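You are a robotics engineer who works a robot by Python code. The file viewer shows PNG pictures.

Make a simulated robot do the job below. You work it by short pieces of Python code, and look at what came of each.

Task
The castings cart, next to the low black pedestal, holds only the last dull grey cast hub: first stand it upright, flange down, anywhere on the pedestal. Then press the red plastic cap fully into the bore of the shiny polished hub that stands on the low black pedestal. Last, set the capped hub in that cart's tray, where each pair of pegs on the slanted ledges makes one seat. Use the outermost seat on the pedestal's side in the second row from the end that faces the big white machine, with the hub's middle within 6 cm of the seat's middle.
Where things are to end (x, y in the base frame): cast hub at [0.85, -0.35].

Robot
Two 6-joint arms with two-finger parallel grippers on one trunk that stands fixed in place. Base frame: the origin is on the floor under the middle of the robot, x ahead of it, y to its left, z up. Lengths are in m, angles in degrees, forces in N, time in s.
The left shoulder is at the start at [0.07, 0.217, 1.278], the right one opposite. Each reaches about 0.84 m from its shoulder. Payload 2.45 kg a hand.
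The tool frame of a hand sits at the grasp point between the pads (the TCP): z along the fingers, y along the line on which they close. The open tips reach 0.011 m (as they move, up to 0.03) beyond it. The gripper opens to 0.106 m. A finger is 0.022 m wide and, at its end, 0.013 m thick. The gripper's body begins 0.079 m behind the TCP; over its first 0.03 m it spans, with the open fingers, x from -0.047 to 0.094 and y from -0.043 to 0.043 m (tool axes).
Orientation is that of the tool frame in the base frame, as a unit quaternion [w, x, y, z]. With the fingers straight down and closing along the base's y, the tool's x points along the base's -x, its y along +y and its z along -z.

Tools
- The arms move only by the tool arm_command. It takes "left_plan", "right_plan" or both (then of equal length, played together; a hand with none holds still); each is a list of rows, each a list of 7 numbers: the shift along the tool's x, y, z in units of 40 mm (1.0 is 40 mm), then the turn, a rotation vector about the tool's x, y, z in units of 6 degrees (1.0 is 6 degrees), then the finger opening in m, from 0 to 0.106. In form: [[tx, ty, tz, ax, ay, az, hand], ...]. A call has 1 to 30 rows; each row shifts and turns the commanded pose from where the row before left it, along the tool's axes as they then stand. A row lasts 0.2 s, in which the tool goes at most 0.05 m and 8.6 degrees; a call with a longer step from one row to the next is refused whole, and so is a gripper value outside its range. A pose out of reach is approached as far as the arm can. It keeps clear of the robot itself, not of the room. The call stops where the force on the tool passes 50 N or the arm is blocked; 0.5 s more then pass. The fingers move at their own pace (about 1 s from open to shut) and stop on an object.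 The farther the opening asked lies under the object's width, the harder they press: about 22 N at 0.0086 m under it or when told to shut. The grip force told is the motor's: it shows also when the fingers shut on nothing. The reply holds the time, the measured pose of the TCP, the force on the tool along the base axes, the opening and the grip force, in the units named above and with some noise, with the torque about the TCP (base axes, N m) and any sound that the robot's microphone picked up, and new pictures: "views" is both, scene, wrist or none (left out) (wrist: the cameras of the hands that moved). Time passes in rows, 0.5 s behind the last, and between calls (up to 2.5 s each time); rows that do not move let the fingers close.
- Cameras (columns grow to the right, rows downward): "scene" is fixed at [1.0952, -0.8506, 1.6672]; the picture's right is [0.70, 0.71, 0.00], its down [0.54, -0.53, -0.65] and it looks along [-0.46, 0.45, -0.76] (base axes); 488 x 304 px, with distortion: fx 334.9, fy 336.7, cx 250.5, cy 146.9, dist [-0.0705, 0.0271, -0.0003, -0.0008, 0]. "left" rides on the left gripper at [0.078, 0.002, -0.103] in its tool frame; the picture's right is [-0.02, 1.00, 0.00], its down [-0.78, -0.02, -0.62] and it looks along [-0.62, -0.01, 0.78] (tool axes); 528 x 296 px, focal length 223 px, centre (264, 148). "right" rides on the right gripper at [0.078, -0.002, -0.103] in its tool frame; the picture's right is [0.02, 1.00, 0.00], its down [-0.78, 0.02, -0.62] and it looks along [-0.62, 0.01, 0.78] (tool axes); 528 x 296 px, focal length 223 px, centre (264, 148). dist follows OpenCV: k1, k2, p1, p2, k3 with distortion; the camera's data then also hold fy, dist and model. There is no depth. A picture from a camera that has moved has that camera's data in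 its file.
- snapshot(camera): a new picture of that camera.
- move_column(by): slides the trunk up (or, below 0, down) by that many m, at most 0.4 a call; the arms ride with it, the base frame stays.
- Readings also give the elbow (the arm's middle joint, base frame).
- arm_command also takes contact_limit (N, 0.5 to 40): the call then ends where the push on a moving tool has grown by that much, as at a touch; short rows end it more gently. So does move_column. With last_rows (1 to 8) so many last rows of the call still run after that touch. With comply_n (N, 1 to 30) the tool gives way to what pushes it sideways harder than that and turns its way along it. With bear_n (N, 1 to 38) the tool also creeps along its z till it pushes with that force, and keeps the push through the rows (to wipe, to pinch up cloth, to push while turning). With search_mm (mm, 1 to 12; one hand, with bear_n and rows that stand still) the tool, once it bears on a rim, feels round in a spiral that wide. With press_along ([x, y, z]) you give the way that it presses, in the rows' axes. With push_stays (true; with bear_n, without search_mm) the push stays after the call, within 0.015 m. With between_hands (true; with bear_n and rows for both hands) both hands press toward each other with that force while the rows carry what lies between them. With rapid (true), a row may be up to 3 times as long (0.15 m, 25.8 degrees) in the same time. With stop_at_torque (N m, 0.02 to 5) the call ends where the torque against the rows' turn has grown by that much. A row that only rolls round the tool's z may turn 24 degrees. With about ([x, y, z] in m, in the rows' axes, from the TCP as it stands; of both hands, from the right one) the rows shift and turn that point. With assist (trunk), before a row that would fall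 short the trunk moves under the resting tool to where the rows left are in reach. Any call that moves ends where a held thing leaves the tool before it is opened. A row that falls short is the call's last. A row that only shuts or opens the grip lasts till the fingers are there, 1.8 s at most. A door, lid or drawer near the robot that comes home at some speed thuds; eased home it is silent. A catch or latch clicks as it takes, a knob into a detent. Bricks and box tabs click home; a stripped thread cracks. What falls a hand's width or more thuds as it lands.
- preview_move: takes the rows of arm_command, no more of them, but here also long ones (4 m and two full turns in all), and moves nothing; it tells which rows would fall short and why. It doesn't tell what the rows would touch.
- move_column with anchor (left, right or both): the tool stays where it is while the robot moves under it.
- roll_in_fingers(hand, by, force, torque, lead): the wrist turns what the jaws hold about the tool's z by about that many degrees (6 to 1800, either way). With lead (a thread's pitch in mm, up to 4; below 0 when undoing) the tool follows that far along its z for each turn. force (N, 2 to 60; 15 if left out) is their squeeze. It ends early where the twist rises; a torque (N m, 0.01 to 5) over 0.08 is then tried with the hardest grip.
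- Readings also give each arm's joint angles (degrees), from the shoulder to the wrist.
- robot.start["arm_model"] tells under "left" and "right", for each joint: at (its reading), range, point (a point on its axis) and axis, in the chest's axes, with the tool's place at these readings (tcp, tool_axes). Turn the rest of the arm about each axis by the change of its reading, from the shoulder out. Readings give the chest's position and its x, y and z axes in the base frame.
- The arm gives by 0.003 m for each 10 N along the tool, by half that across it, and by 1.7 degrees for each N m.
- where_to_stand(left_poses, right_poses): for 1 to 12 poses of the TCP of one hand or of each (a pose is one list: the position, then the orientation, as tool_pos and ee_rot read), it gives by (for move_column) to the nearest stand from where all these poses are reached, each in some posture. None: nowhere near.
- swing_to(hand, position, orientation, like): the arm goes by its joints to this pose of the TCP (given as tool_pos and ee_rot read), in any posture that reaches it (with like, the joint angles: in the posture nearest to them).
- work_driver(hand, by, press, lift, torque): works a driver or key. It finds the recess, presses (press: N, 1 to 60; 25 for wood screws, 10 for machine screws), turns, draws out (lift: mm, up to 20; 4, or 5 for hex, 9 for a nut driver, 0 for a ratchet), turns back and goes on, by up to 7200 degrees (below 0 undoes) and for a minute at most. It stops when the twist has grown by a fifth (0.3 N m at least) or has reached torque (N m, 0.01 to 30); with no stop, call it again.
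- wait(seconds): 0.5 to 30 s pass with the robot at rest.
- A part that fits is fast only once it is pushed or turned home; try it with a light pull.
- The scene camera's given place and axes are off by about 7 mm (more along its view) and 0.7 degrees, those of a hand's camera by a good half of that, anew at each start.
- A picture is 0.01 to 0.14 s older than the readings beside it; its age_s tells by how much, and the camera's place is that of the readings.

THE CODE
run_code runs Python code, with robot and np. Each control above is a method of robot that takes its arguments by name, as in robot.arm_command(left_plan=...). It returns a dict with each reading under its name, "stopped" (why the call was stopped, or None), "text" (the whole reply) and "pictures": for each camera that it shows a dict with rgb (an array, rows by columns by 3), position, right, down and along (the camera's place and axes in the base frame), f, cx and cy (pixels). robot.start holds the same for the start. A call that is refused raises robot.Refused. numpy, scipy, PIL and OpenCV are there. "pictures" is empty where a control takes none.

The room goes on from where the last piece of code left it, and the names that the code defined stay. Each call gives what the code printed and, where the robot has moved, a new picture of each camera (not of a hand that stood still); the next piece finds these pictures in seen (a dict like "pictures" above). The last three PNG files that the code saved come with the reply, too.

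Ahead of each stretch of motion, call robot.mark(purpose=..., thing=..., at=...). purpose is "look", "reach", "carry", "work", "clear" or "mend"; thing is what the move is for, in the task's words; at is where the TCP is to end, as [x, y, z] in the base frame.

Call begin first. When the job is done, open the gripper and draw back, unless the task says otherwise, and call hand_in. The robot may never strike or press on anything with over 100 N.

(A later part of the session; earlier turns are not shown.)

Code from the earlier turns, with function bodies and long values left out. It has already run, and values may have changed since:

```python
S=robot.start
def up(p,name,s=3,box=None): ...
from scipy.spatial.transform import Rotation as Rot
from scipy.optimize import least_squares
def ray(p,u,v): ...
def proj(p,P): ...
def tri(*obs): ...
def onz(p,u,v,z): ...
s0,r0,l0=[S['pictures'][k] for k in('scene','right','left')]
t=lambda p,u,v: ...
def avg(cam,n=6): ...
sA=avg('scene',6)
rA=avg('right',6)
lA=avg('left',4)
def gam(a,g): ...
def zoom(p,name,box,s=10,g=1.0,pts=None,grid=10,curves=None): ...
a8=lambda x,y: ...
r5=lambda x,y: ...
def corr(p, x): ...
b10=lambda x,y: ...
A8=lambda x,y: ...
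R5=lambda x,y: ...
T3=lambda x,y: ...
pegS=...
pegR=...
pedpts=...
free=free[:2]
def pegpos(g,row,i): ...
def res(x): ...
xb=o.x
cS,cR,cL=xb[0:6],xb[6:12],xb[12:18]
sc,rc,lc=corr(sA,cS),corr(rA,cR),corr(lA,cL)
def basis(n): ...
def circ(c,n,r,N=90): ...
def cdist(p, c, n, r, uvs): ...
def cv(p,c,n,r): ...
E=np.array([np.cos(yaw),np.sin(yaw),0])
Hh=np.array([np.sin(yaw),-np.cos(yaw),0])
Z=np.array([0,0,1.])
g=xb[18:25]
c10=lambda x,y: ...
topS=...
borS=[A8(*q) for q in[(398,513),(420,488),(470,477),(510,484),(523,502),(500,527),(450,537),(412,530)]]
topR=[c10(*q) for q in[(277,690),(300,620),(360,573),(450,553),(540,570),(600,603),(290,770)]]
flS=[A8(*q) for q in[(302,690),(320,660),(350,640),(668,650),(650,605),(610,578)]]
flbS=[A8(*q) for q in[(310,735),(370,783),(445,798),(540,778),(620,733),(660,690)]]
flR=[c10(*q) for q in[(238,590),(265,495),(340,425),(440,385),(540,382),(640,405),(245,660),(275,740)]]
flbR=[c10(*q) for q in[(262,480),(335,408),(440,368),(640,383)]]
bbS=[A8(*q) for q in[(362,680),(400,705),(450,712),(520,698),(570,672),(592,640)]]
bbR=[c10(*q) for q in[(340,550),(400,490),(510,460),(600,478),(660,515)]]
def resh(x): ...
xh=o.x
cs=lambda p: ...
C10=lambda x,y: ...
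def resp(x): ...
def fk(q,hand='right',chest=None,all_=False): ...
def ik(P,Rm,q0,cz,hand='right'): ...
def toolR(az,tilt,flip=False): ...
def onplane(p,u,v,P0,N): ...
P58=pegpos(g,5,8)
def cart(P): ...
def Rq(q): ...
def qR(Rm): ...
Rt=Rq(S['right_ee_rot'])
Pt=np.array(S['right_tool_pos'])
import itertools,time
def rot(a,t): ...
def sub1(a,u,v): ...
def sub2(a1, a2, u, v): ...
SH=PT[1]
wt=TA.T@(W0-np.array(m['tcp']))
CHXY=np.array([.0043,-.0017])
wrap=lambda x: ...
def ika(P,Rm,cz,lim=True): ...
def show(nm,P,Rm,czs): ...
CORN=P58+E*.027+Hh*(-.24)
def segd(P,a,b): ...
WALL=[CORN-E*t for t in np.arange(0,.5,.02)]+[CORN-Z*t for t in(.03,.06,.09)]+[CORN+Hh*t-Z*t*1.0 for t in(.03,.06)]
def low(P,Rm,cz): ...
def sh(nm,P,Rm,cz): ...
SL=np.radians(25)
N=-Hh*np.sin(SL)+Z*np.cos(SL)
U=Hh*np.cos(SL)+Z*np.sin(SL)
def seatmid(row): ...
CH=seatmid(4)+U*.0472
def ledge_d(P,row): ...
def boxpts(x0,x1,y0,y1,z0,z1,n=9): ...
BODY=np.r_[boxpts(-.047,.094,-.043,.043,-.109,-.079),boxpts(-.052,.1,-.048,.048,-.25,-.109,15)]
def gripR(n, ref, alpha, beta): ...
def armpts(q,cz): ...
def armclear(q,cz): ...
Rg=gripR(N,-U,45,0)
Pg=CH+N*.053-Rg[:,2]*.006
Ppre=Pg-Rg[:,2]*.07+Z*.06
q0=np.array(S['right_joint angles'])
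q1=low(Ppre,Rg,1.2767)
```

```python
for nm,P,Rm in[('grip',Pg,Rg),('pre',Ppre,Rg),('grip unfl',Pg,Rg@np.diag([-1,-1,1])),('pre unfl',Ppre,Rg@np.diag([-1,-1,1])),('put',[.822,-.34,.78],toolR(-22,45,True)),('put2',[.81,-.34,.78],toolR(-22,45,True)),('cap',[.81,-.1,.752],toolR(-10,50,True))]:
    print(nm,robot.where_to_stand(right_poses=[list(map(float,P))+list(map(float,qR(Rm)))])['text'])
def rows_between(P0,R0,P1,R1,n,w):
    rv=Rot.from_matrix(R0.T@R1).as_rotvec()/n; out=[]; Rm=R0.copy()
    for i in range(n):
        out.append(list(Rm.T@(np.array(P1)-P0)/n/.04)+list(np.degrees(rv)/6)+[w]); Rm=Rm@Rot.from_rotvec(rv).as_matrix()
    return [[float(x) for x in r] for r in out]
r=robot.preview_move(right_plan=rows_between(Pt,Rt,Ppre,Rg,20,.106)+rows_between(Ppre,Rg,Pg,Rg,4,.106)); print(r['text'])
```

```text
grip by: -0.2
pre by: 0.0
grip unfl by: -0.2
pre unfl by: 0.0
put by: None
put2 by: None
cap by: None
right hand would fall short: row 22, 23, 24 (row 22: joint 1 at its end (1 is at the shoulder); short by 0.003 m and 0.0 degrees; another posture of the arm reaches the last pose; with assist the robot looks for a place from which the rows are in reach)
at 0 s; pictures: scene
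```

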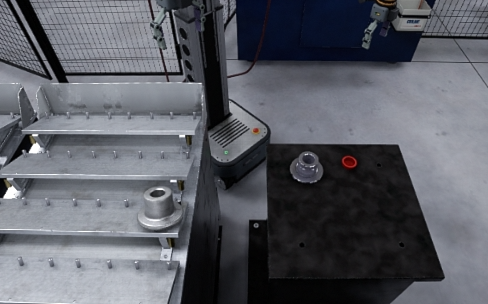

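```python
for nm,P,Rm in[('put',[.822,-.34,.78],toolR(-22,45,True)),('put2',[.80,-.34,.78],toolR(-22,45,True)),('put3',[.78,-.34,.78],toolR(-22,45,True)),('put4',[.76,-.34,.78],toolR(-22,45,True)),('cap',[.81,-.1,.752],toolR(-10,50,True)),('cap60',[.81,-.1,.752],toolR(-5,62,True)),('capunfl',[.81,-.1,.752],toolR(9,50,False))]:
    d=np.linalg.norm((np.array(P)+Rm@wt-np.r_[CHXY,0]-SH)[:2])
    print(nm,round(d,3),robot.where_to_stand(right_poses=[list(map(float,P))+list(map(float,qR(Rm)))])['text'], robot.preview_move(right_plan=rows_between(Pt,Rt,P,Rm,1,.106))['text'])
```

```text
put 0.613 by: None right hand would fall short: row 1 (row 1: joint 2 at its end (1 is at the shoulder); short by 0.483 m and 129.0 degrees; the last pose is in reach with the trunk moved by -0.25 m; with assist the robot looks for a place from which the rows are in reach)
put2 0.591 by: None right hand would fall short: row 1 (row 1: joint 2 at its end (1 is at the shoulder); short by 0.469 m and 128.0 degrees; the last pose is in reach with the trunk moved by -0.15 m; with assist the robot looks for a place from which the rows are in reach)
put3 0.571 by: -0.3 right hand would fall short: row 1 (row 1: joint 2 at its end (1 is at the shoulder); short by 0.451 m and 126.0 degrees; the last pose is in reach with the trunk moved by -0.1 m; with assist the robot looks for a place from which the rows are in reach)
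put4 0.551 by: -0.3 right hand would fall short: row 1 (row 1: joint 2 at its end (1 is at the shoulder); short by 0.439 m and 126.0 degrees; the last pose is in reach with the trunk moved by -0.05 m; with assist the robot looks for a place from which the rows are in reach)
cap 0.594 by: None right hand would fall short: row 1 (row 1: joint 2 at its end (1 is at the shoulder); short by 0.598 m and 148.0 degrees; the last pose is in reach with the trunk moved by -0.2 m; with assist the robot looks for a place from which the rows are in reach)
cap60 0.565 by: -0.4 right hand would fall short: row 1 (row 1: joint 2 at its end (1 is at the shoulder); short by 0.603 m and 154.0 degrees; the last pose is in reach with the trunk moved by -0.3 m; with assist the robot looks for a place from which the rows are in reach)
capunfl 0.583 by: -0.4 right hand would fall short: row 1 (row 1: joint 2 at its end (1 is at the shoulder); short by 0.504 m and 37.0 degrees; the last pose is in reach with the trunk moved by -0.2 m; with assist the robot looks for a place from which the rows are in reach)
at 0 s; pictures: scene
```

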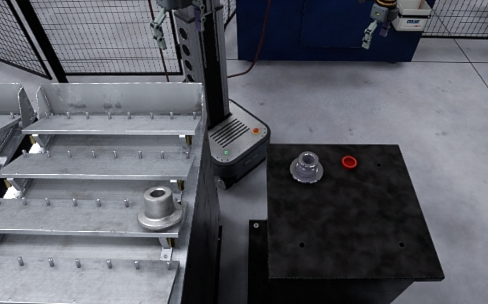

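```python
L=lambda a:[float(x) for x in a]
st=dict(S)
def upd(r,pr=True):
    global st
    st={**st,**r}
    if pr: print('t',r.get('time_s'),'stop',r.get('stopped'),'P',r.get('right_tool_pos'),'q',r.get('right_joint angles'),'F',r.get('right_force'),'M',r.get('right_moment'),'w',r.get('right_width'),r.get('right_grasp_force'),'cz',r.get('chest position'),'elb',r.get('right_elbow'),[l for l in r['text'].split('\n') if 'sound' in l or 'heard' in l or 'short' in l])
    return r
def cur(): return np.array(st['right_tool_pos']),Rq(st['right_ee_rot'])
robot.mark(purpose='reach',thing='cast hub',at=L(Pg))
r=upd(robot.move_column(by=0.03))
q1=low(Ppre,Rg,1.3067)
r=upd(robot.swing_to(hand='right',position=L(Ppre),orientation=L(qR(Rg)),like=L(q1)))
print(r['text'])
```

```text
t 1.1 stop None P [0.4214, -0.434, 1.243] q [1.7, 123.8, 0.0, 101.7, 123.5, -85.1, 9.8] F [-0.8, -0.3, 0.5] M [0.01, 0.0, -0.02] w 0.1059 0.1 cz [0.0042, -0.002, 1.3056] elb [0.0931, -0.4653, 1.4726] []
t 4.9 stop None P [0.573, -0.6561, 1.0432] q [2.2, 55.7, 0.0, 85.1, -6.1, -44.5, -110.6] F [-0.3, -0.1, 0.4] M [-0.02, -0.01, -0.03] w 0.1059 0.1 cz [0.0037, -0.0022, 1.3056] elb [0.1079, -0.4648, 1.1364] []
time_s: 4.9
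left_tool_pos: [0.6416, 0.2161, 1.0541]
left_ee_rot: [0.0, 0.001, 1.0, 0.001]
left_force: [0.5, 0.9, -0.1]
left_moment: [0.0, -0.02, 0.02]
left_width: 0.1064
left_grasp_force: 0.1
left_joint angles: [55.7, 0.0, 0.0, 59.2, -0.1, -114.9, -0.1]
left_elbow: [0.3307, 0.2202, 1.163]
right_tool_pos: [0.573, -0.6561, 1.0432]
right_ee_rot: [0.221, 0.757, -0.313, 0.53]
right_force: [-0.3, -0.1, 0.4]
right_moment: [-0.02, -0.01, -0.03]
right_width: 0.1059
right_grasp_force: 0.1
right_joint angles: [2.2, 55.7, 0.0, 85.1, -6.1, -44.5, -110.6]
right_elbow: [0.1079, -0.4648, 1.1364]
trunk travel left (down, up): [-0.78, 0.16]
chest position: [0.0037, -0.0022, 1.3056]
chest axes: [[1.0, 0.0, -0.0033], [0.0, 1.0, 0.0013], [0.0033, -0.0013, 1.0]]
at 5 s; pictures: scene, right, left
```

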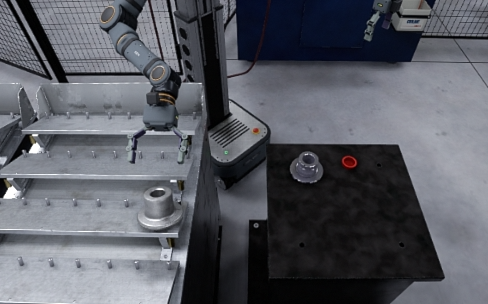

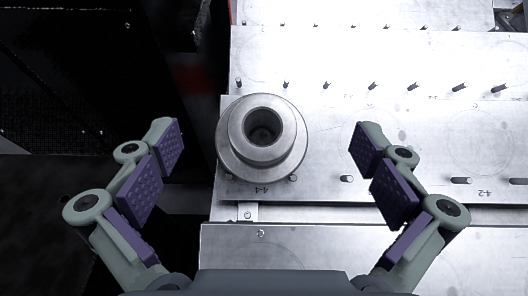

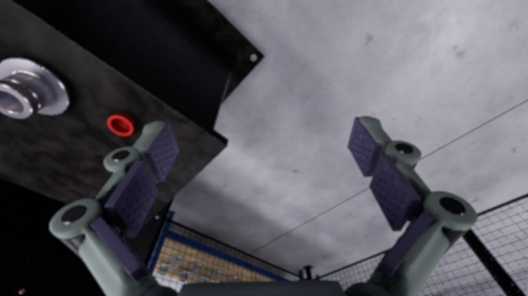

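```python
r1=avg('right',5); s1=avg('scene',4); l1=avg('left',4); st1=dict(st)
print({k:v for k,v in r1.items() if k!='rgb'})
r1c=corr(r1,cR)
pp=[proj(r1c,pegpos(g,a,b))[0]-.5 for a in(2,3,4) for b in range(3,9)]
zoom(r1c,'a.png',(190,70,360,245),7,1.8,pts=pp,curves=[cv(r1c,CH,N,.055),cv(r1c,CH+N*.072,N,.0335)])
zoom(r1c,'b.png',(220,10,528,200),5,2.5,pts=pp,grid=20)
zoom(corr(s1,cS),'c.png',(90,0,220,175),7,.8,grid=20)
```

```text
{'position': array([ 0.5245, -0.6049,  1.1533]), 'right': array([-0.7032, -0.7106,  0.0235]), 'down': array([-0.6139,  0.5902, -0.5241]), 'along': array([ 0.3585, -0.3829, -0.8514]), 'f': 223.1, 'cx': 264.0, 'cy': 148.0, 'age_s': 0.021}
at 5 s; pictures: a.png, b.png, c.png
```

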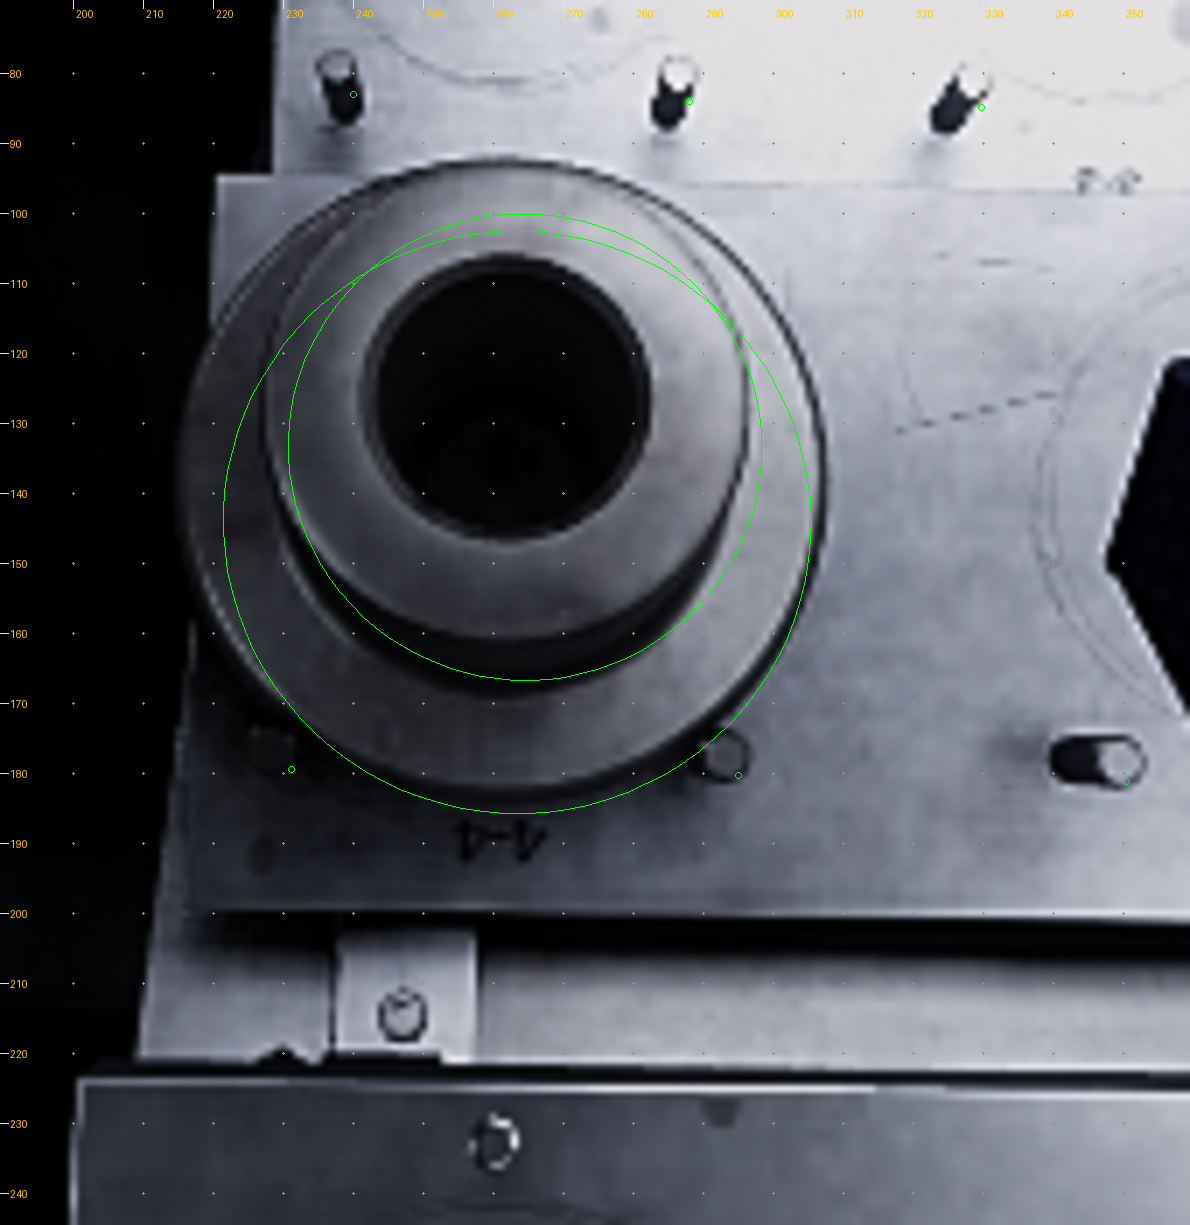

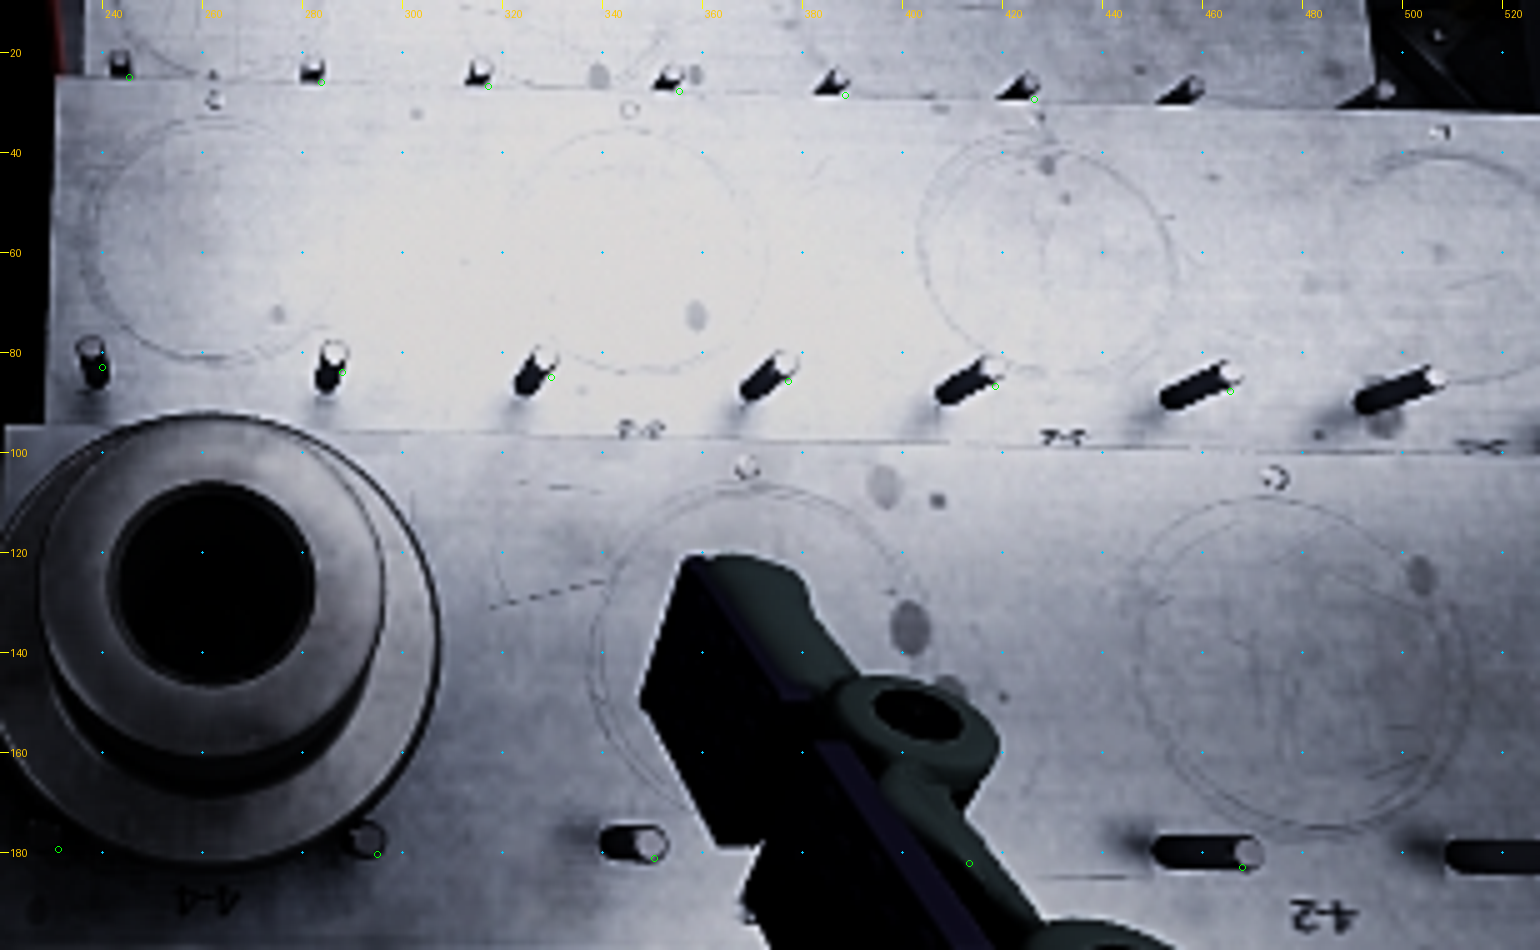

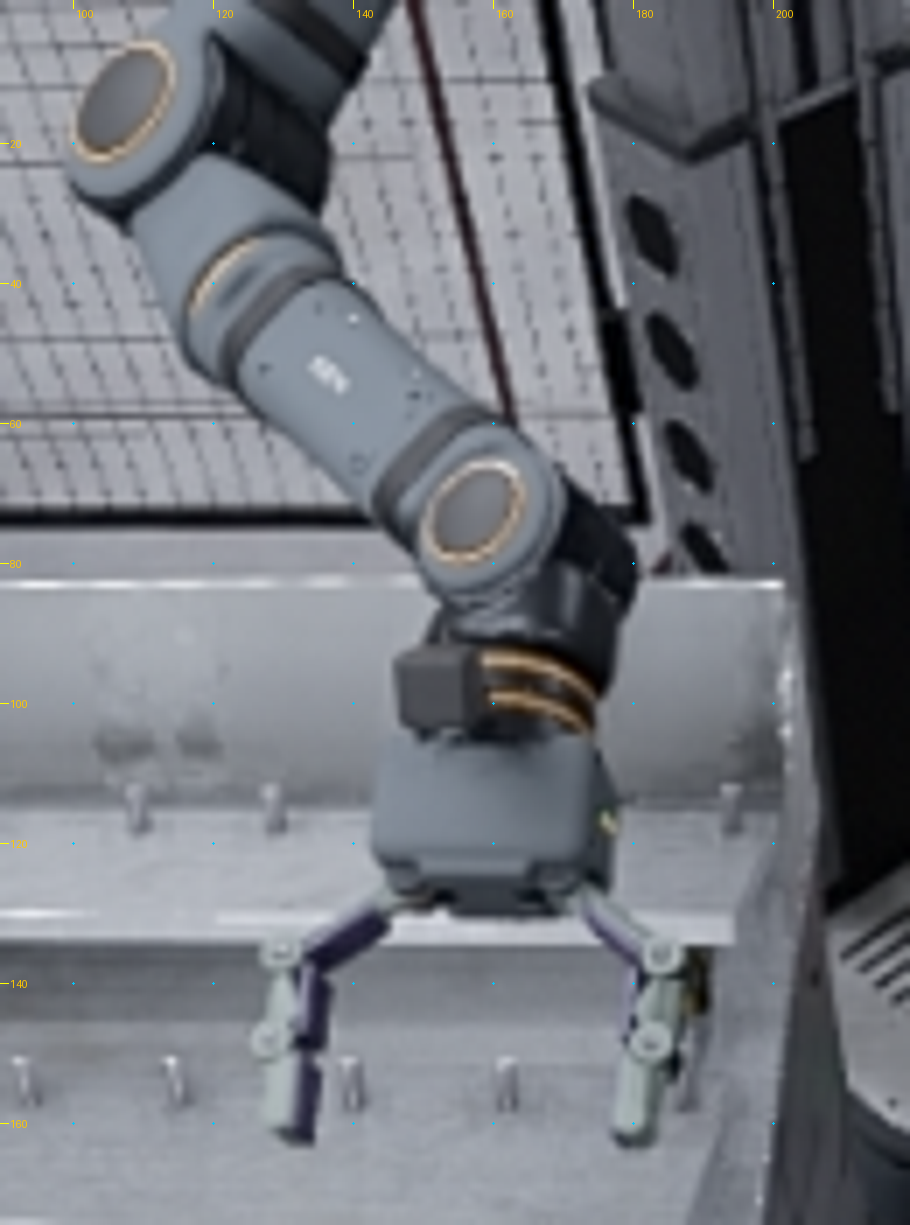

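```python
A7=lambda x,y:(190+x/7,70+y/7); B5=lambda x,y:(220+x/5,10+y/5)
pegR1={(3,8):A7(337,66),(3,7):A7(679,73),(3,6):A7(973,79),(3,5):B5(785,362),(3,4):B5(990,367),(3,3):B5(1230,373),(3,2):B5(1435,378),(4,8):A7(268,750),(4,7):A7(725,756),(4,6):A7(1122,762),(4,4):B5(1249,853),(2,8):B5(120,58),(2,7):B5(313,63),(2,6):B5(480,68),(2,1):B5(1386,90)}
camT=dict(position=np.array([.078,-.002,-.103]))
def camtool(p,stt):
    Rt=Rq(stt['right_ee_rot']); q=dict(p); q['position']=Rt.T@(p['position']-np.array(stt['right_tool_pos']))
    for k in('right','down','along'): q[k]=Rt.T@p[k]
    return q
cT0=camtool(r0,S); cT1=camtool(r1,st1); print({k:cT0[k] for k in('position','right','down','along')},{k:cT1[k] for k in('position','right','down','along')})
padobs=[((1,-1,0),T3(528,355)),((-1,-1,0),T3(549,445)),((-1,-1,1),T3(500,530)),((1,-1,1),T3(460,435)),((1,1,0),T3(1075,365)),((-1,1,0),T3(1043,452)),((-1,1,1),T3(1100,540)),((1,1,1),T3(1143,448))]
top1=[A7(*q) for q in[(265,400),(290,520),(370,603),(505,640),(640,603),(720,520),(748,410),(720,285),(650,200),(300,275),(370,195)]]
bor1=[A7(*q) for q in[(375,403),(412,308),(510,269),(612,310),(651,403),(612,500),(510,540),(412,500)]]
fl1=[A7(*q) for q in[(178,480),(230,300),(360,190),(503,158),(660,195),(780,310),(828,480),(790,640),(240,665)]]
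def res2(x):
    cs=dict(s=corr(s0,x[0:6]),r=corr(corr(r0,x[6:12]),x[44:50]),l=corr(l0,x[12:18])); c1=corr(corr(r1,x[6:12]),x[50:56])
    g=x[18:25]; zp=x[25]; out=[]
    out+=list(x[0:3]/[.005,.005,.01])+list(x[3:6]/np.radians(.5))
    for o in(6,12): out+=list(x[o:o+3]/.003)+list(x[o+3:o+6]/np.radians(.35))
    for o in(44,50): out+=list(x[o:o+3]/.0007)+list(x[o+3:o+6]/np.radians(.12))
    for k,uv in pegS.items(): out+=list((proj(cs['s'],pegpos(g,*k))[0]-uv)/.5)
    for k,uv in pegR.items(): out+=list((proj(cs['r'],pegpos(g,*k))[0]-uv)/.5)
    for k,uv in pegR1.items(): out+=list((proj(c1,pegpos(g,*k))[0]-uv)/.5)
    j=26
    for d in pedpts:
        P=[x[j],x[j+1],zp]; j+=2
        for c,uv in d.items(): out+=list((proj(cs[c],P)[0]-uv)/.6)
    for d in free:
        P=x[j:j+3]; j+=3
        for c,uv in d.items(): out+=list((proj(cs[c],P)[0]-uv)/.5)
    hx,hy,zt,zb=x[56:60]; ct=corr(cT0,x[6:12])
    out+=[(hx-.0105)/.001,(hy-.053)/.001,(zt-.011)/.0015]
    for (a,b,c),uv in padobs: out+=list((proj(ct,[a*hx,b*hy,zb if c else zt])[0]-uv)/1.2)
    return np.array(out)
o=least_squares(res2,np.r_[xb,np.zeros(12),.011,.053,.011,-.02],loss='soft_l1',x_scale=.001); x2=o.x
sd=np.sqrt(np.diag(np.linalg.inv(o.jac.T@o.jac)))
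print(o.cost); print(x2[:18].reshape(3,6),sd[:18].reshape(3,6)); print('grid',x2[18:25],sd[18:25],'zp',x2[25],sd[25]); print(x2[38:44].reshape(-1,3), sd[38:44]); print(x2[44:56],x2[56:],o.fun[-16:]*1.2)
cS,cR,cL=x2[0:6],x2[6:12],x2[12:18]; g=x2[18:25]
sc,rc,lc,r1c=corr(sA,cS),corr(corr(rA,cR),x2[44:50]),corr(lA,cL),corr(corr(r1,cR),x2[50:56])
yaw=g[3]; E=np.array([np.cos(yaw),np.sin(yaw),0]); Hh=np.array([np.sin(yaw),-np.cos(yaw),0])
def resh(x):
    c=x[:3]; sl=x[3]; n=-Hh*np.sin(sl)+Z*np.cos(sl); rf,tf,rb,rt,H,ri=x[4:]
    o=[cdist(sc,c+n*H,n,rt,topS),cdist(sc,c+n*H,n,ri,borS),cdist(rc,c+n*H,n,rt,topR),cdist(sc,c+n*tf,n,rf,flS),cdist(sc,c,n,rf,flbS),cdist(rc,c+n*tf,n,rf,flR),cdist(rc,c,n,rf,flbR),cdist(sc,c+n*tf,n,rb,bbS),cdist(rc,c+n*tf,n,rb,bbR),
       cdist(r1c,c+n*H,n,rt,top1),cdist(r1c,c+n*H,n,ri,bor1),cdist(r1c,c+n*tf,n,rf,fl1)]
    return np.concatenate(o)
o=least_squares(resh,xh,x_scale=.01,diff_step=1e-3); xh=o.x; print(xh,np.degrees(xh[3]),np.std(o.fun))
e5=tri((sc,*A8(700,366)),(rc,*R5(907,667)),(r1c,*A7(78,1080))); print('5hi',e5)
print('lo',tri((sc,*A8(762,185)),(rc,*R5(1128,410))), '4hi',tri((sc,*A8(625,827)),(r1c,*A7(217,175))),'4lo',tri((sc,*A8(703,578)),(r1c,*A7(187,908))))
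```

```text
{'position': array([ 0.0791, -0.0017, -0.103 ]), 'right': array([ 0.0211,  0.9998, -0.0016]), 'down': array([-0.7827,  0.0155, -0.6222]), 'along': array([-0.622 ,  0.0145,  0.7829])} {'position': array([ 0.0795, -0.0015, -0.1038]), 'right': array([ 0.0215,  0.9998, -0.0015]), 'down': array([-0.7831,  0.0159, -0.6216]), 'along': array([-0.6216,  0.0145,  0.7832])}
29.261788269347015
[[ 0.0021 -0.0054  0.011   0.0045 -0.0044 -0.0001]
 [-0.002   0.      0.003   0.0094 -0.0013 -0.0002]
 [-0.0009  0.0026 -0.0013 -0.0073 -0.0035  0.0013]] [[0.0033 0.0044 0.0038 0.0034 0.0033 0.0026]
 [0.0006 0.0009 0.0024 0.0026 0.0021 0.0027]
 [0.003  0.0038 0.0033 0.0084 0.0064 0.0062]]
grid [ 0.5139 -0.5395  0.9151  0.7851  0.1634  0.075   0.1405] [0.0015 0.0011 0.0027 0.0028 0.0008 0.0005 0.0008] zp 0.726138892401267 0.003949199489334098
[[ 0.7284 -0.2238  0.7979]
 [ 0.8178 -0.0995  0.7538]] [0.0028 0.0022 0.0041 0.0036 0.0036 0.0041]
[-0.0002 -0.0003 -0.0004  0.001  -0.0008 -0.0002 -0.0005 -0.0001  0.0003 -0.0003  0.      0.0005] [ 0.0108  0.0539  0.0114 -0.0152] [-1.6125 -0.4019 -0.9122 -0.7724  1.2254  1.0109  3.6031  0.9896  2.1685 -0.4922  3.195  -0.4544 -0.8764  0.4376 -1.8933  0.1616]
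[ 0.6364 -0.7157  0.924   0.4315  0.0548  0.0112  0.0359  0.033   0.0643  0.0187] 24.725812751683 0.7583648028744394
5hi (array([ 0.5993, -0.6008,  0.9428]), [[-0.3, 0.1], [0.0, -0.2], [-1.3, 0.1]])
lo (array([ 0.5126, -0.5132,  0.888 ]), [[0.3, -0.1], [-0.4, -0.2]]) 4hi (array([ 0.7146, -0.7168,  0.9406]), [[-0.2, 0.0], [-0.4, 0.1]]) 4lo (array([ 0.6297, -0.6324,  0.8827]), [[0.1, -0.0], [0.3, -0.1]])
at 5 s; pictures: none, as the robot has not moved
```

```python
SL=np.radians(24.8); N=-Hh*np.sin(SL)+Z*np.cos(SL); U=Hh*np.cos(SL)+Z*np.sin(SL)
def seatmid(row): return (pegpos(g,row,7)+pegpos(g,row,8))/2-N*.0195
r_=e5[0]-seatmid(5); print('edge5',r_@E,r_@U,r_@N)
n_=-Hh*np.sin(xh[3])+Z*np.cos(xh[3]); CT=xh[:3]+n_*xh[8]; r_=CT-seatmid(4); print('top',CT,r_@E,r_@U,r_@N)
Rg=gripR(N,-U,45,0); Pg=CT-N*.019-Rg[:,2]*.006
B=Pg+BODY@Rg.T; print(Pg,'clear',ledge_d(B,5).min(),ledge_d(B,6).min()); sh('grip',Pg,Rg,1.3056)
from scipy.spatial.transform import Slerp
from scipy.interpolate import CubicSpline, PchipInterpolator
def torows(poses,ws,P0=None,R0=None):
    if P0 is None: P0,R0=cur()
    out=[]
    for (P,Rm),w in zip(poses,ws):
        out.append(L(R0.T@(P-P0)/.04)+L(np.degrees(Rot.from_matrix(R0.T@Rm).as_rotvec())/6)+[float(w)]); P0,R0=P,Rm
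    return out
def path(wps,n=None,v=.035,wmax=6.5,ease=(True,True),start=None):
    # smooth path from the present pose through wps [(P,R)], eased at both ends
    W=[start or cur()]+[(np.array(p,float),r) for p,r in wps]
    seg=[max(np.linalg.norm(b[0]-a[0])/v,np.degrees(Rot.from_matrix(a[1].T@b[1]).magnitude())/wmax,1e-3) for a,b in zip(W,W[1:])]
    T=np.r_[0,np.cumsum(seg)]; PP=np.array([w[0] for w in W])
    f=PchipInterpolator(T,PP) if len(W)>2 else (lambda t:PP[0]+(PP[1]-PP[0])*t/T[-1])
    sl_=Slerp(T,Rot.from_matrix([w[1] for w in W]))
    if n is None: n=int(np.ceil(T[-1]+.8*sum(ease)))
    k=np.ones(n)
    if n>=3:
        if ease[0]: k[0]=.45; k[1]=min(k[1],.85)
        if ease[1]: k[-1]=.4; k[-2]=min(k[-2],.8)
    ts=np.clip(np.cumsum(k)/k.sum()*T[-1],0,T[-1])
    return [(np.array(f(t)),sl_(t).as_matrix()) for t in ts]
def go(poses,w,pr=True,**kw):
    ws=w if hasattr(w,'__len__') else [w]*len(poses)
    return upd(robot.arm_command(right_plan=torows(poses,ws),**kw),pr)
def still(w,n=1,**kw): return upd(robot.arm_command(right_plan=[[0,0,0,0,0,0,w]]*n,**kw))
P0,R0=cur()
robot.mark(purpose='reach',thing='cast hub',at=L(Pg))
r=go(path([(Pg+(P0-Pg)*.25,Rg)],v=.02),.106)
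r=go(path([(Pg,Rg)],n=5,ease=(False,False)),.106,contact_limit=8)
print(cur()[0]-Pg)
```

```text
edge5 0.05454164926386964 0.1058308469169623 0.0011797990015758222
top [ 0.6174 -0.6967  0.9824] -0.00046734499136306625 0.04718271782168548 0.07190746017186293
[ 0.619  -0.6983  0.9673] clear 0.011226295963130654 0.0552741469739228
grip 1.3056 d 0.590 ([25, 39, 0, 49, -20, -23, -119], np.float64(0.094))
t 6.6 stop None P [0.6074, -0.6863, 0.9867] q [17.3, 43.1, 0.0, 62.0, -14.3, -30.4, -119.0] F [0.2, 0.3, 0.2] M [0.02, 0.0, 0.0] w 0.1059 0.0 cz [0.004, -0.0022, 1.3056] elb [0.1644, -0.4223, 1.1078] []
t 8.1 stop None P [0.6195, -0.6975, 0.9662] q [24.1, 39.9, 0.0, 50.6, -19.4, -23.8, -119.1] F [-1.2, 0.4, 0.2] M [0.03, 0.01, 0.0] w 0.1059 0.0 cz [0.0044, -0.0022, 1.3056] elb [0.1904, -0.409, 1.1098] []
[ 0.0005  0.0008 -0.0011]
at 8 s; pictures: scene, right
```

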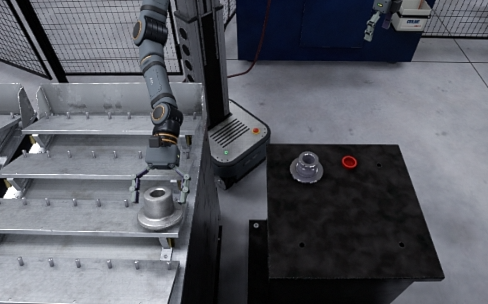

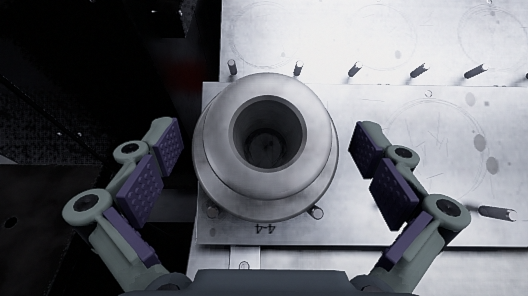

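```python
r2=avg('right',4); st2=dict(st)
r=still(0.0)
r3=avg('right',3); s3=avg('scene',3); st3=dict(st)
r2c=corr(r2,cR)
zoom(r2c,'a.png',(130,50,400,250),5,1.2,curves=[cv(r2c,CT,N,.033),cv(r2c,CT,N,.0187)],grid=20)
zoom(corr(r3,cR),'b.png',(130,50,400,296),5,.9,grid=20)
zoom(corr(s3,cS),'c.png',(120,130,200,240),9,.9,grid=20)
```

```text
t 9.5 stop None P [0.6192, -0.6973, 0.9663] q [24.1, 39.8, 0.0, 50.5, -20.0, -23.8, -118.8] F [-0.8, 0.2, -0.4] M [0.09, -0.06, 0.32] w 0.0687 21.4 cz [0.0041, -0.0021, 1.3056] elb [0.1908, -0.4062, 1.1087] []
at 10 s; pictures: scene, right, a.png, b.png, c.png
```

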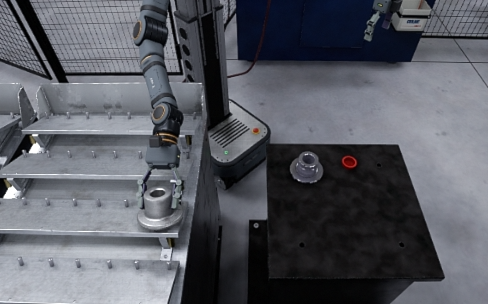

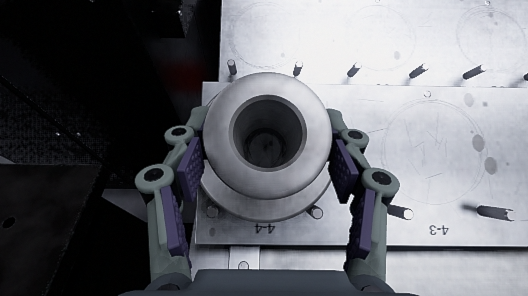

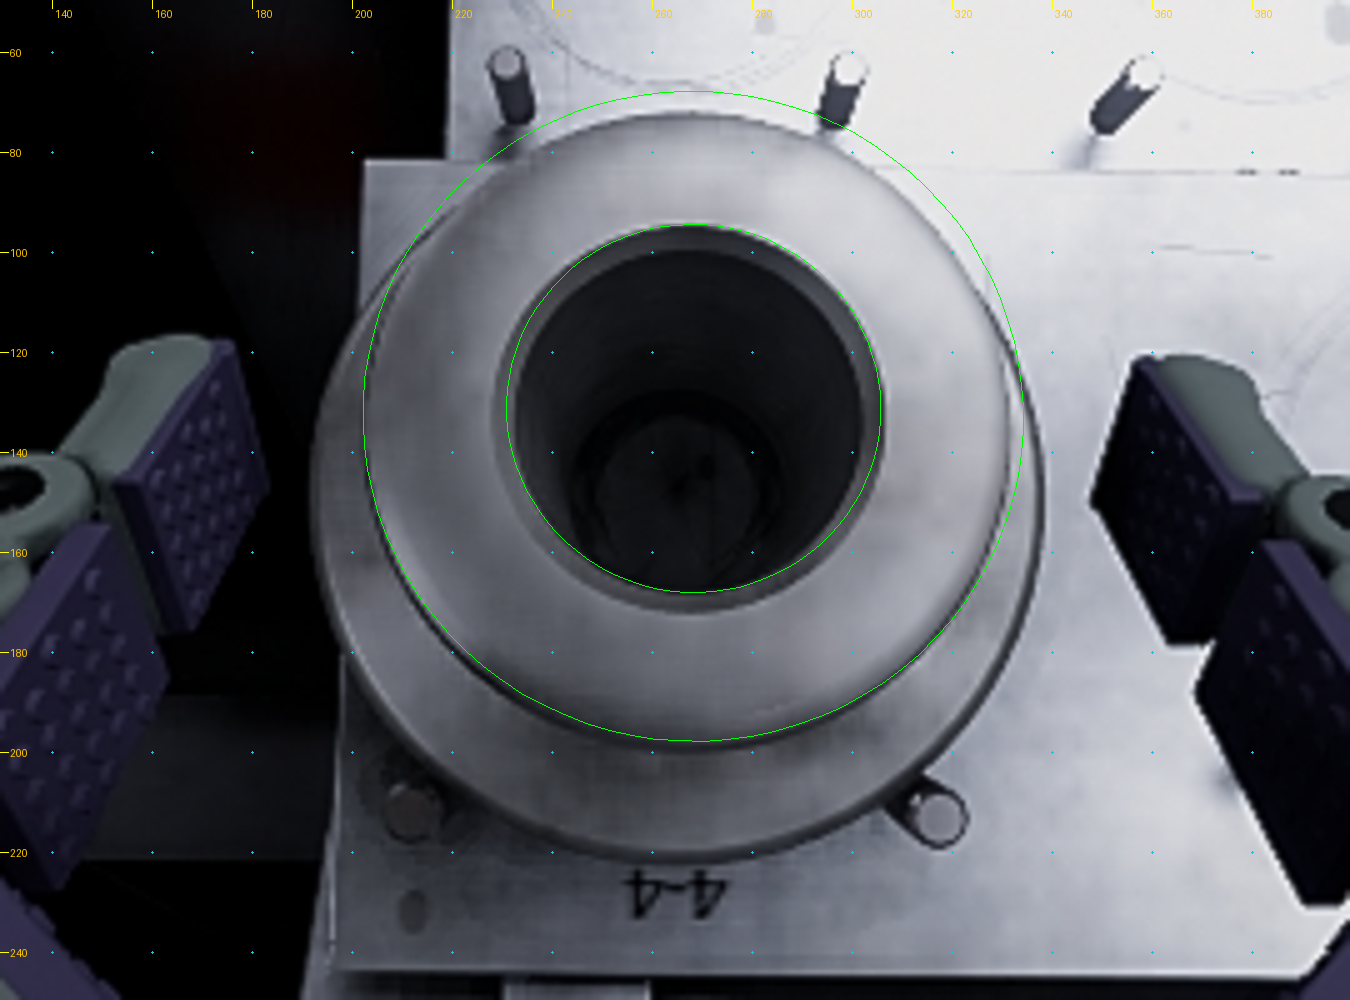

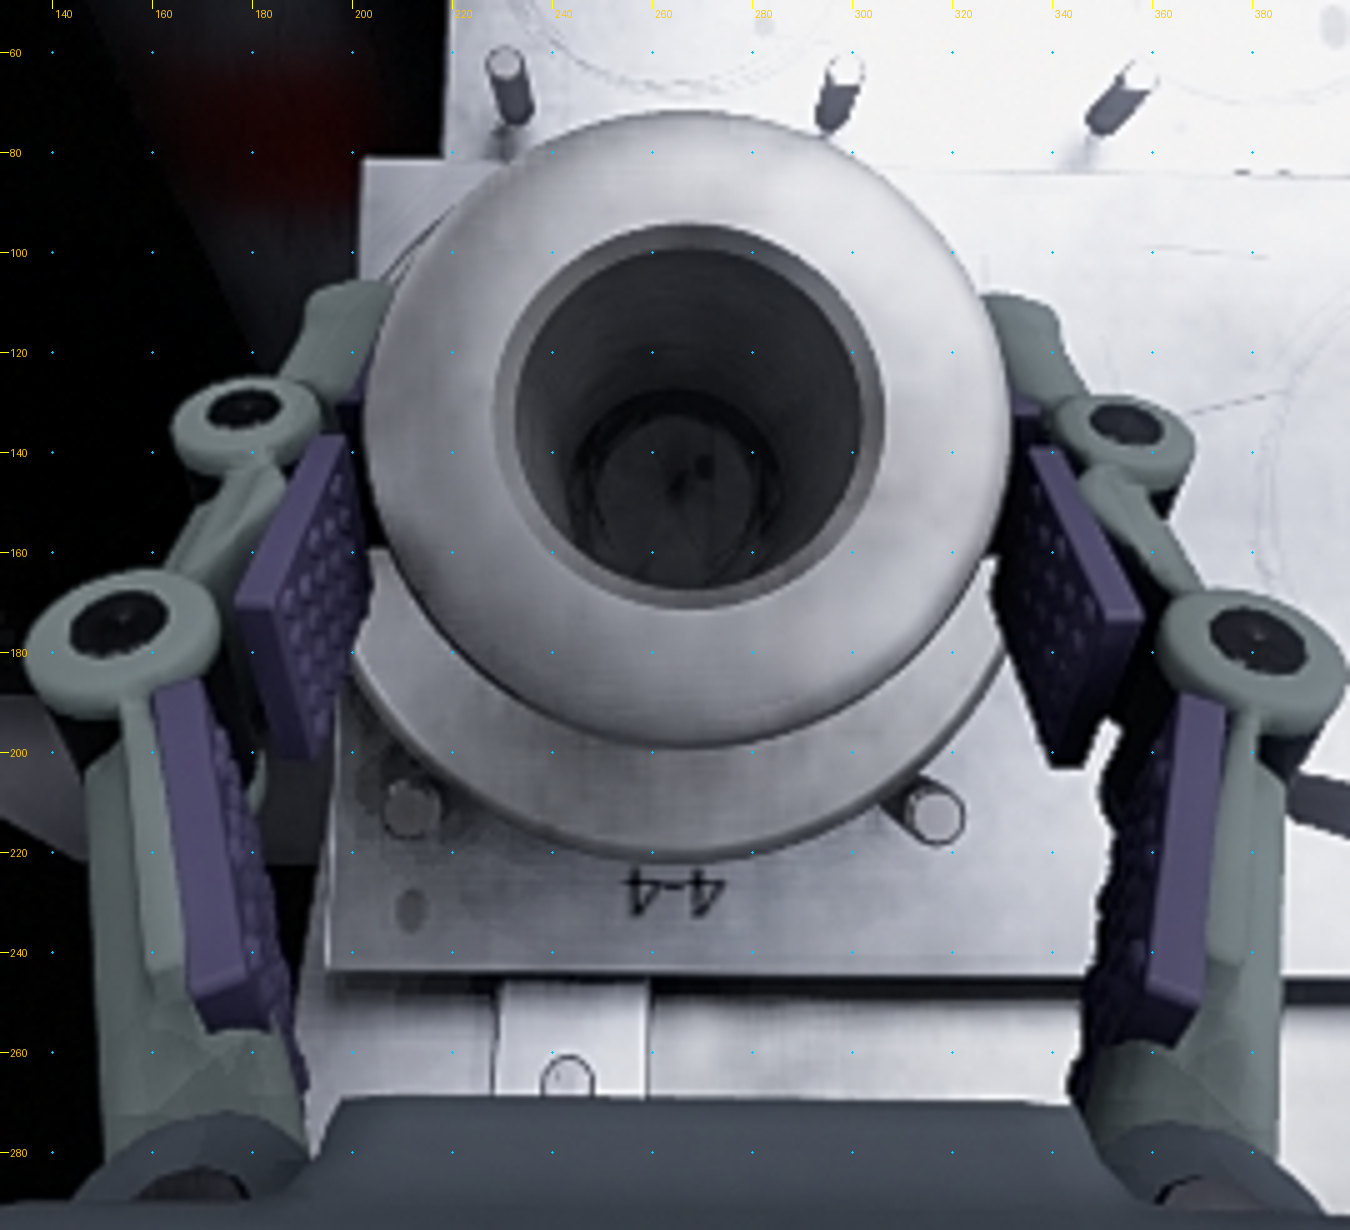

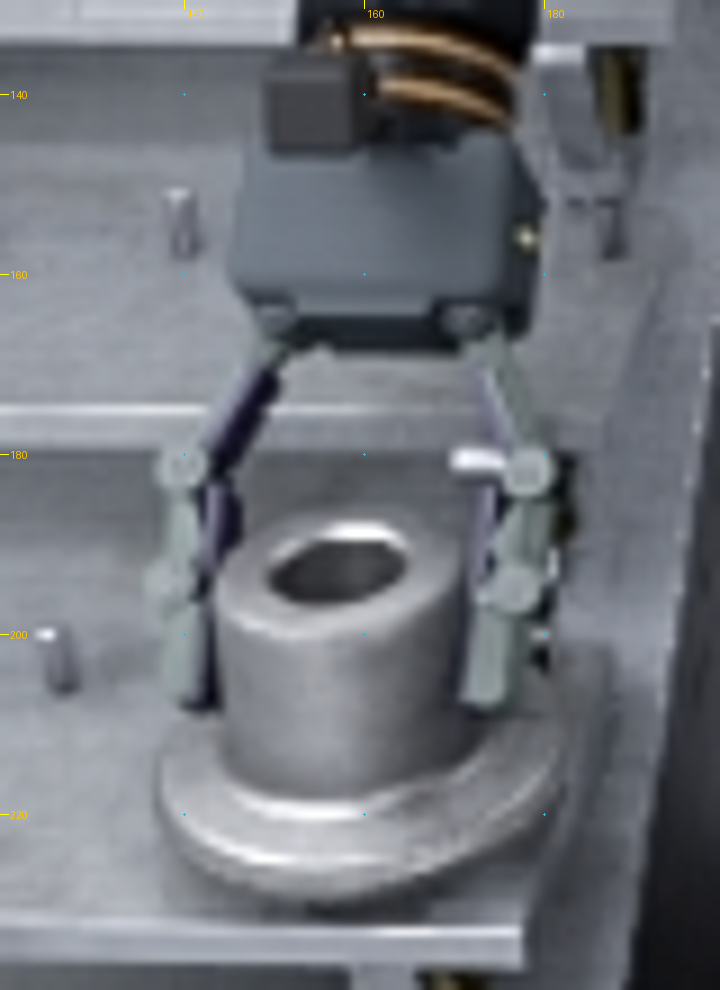

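```python
Pg1,Rg1=cur()
# hub in tool frame
hub_top_t=Rg1.T@(CT-Pg1); hub_n_t=Rg1.T@N; print(hub_top_t,hub_n_t)
robot.mark(purpose='carry',thing='cast hub',at=[.825,-.338,.784])
r=go(path([(Pg1+N*.03,Rg),(Pg1+N*.05+Z*.025,Rg)],v=.018),0.0)
r4=avg('right',3); s4=avg('scene',3); st4=dict(st)
zoom(corr(r4,cR),'b.png',(130,50,400,296),4,.9,grid=20)
zoom(corr(s4,cS),'c.png',(110,100,200,240),8,.9,grid=20)
```

```text
[ 0.0145  0.0009 -0.0072] [ 0.7068  0.0015 -0.7074]
t 11.2 stop stopped in row 6 (right hand): the held thing left the tool; the commanded pose is now the measured one P [0.6079, -0.6857, 1.0247] q [15.6, 47.0, 0.0, 68.7, -8.0, -35.1, -121.9] F [-0.2, -0.1, 0.2] M [-0.03, 0.0, -0.01] w 0.0111 2.4 cz [0.0077, -0.0041, 1.3051] elb [0.1557, -0.4329, 1.12] []
at 11 s; pictures: scene, right, b.png, c.png
```

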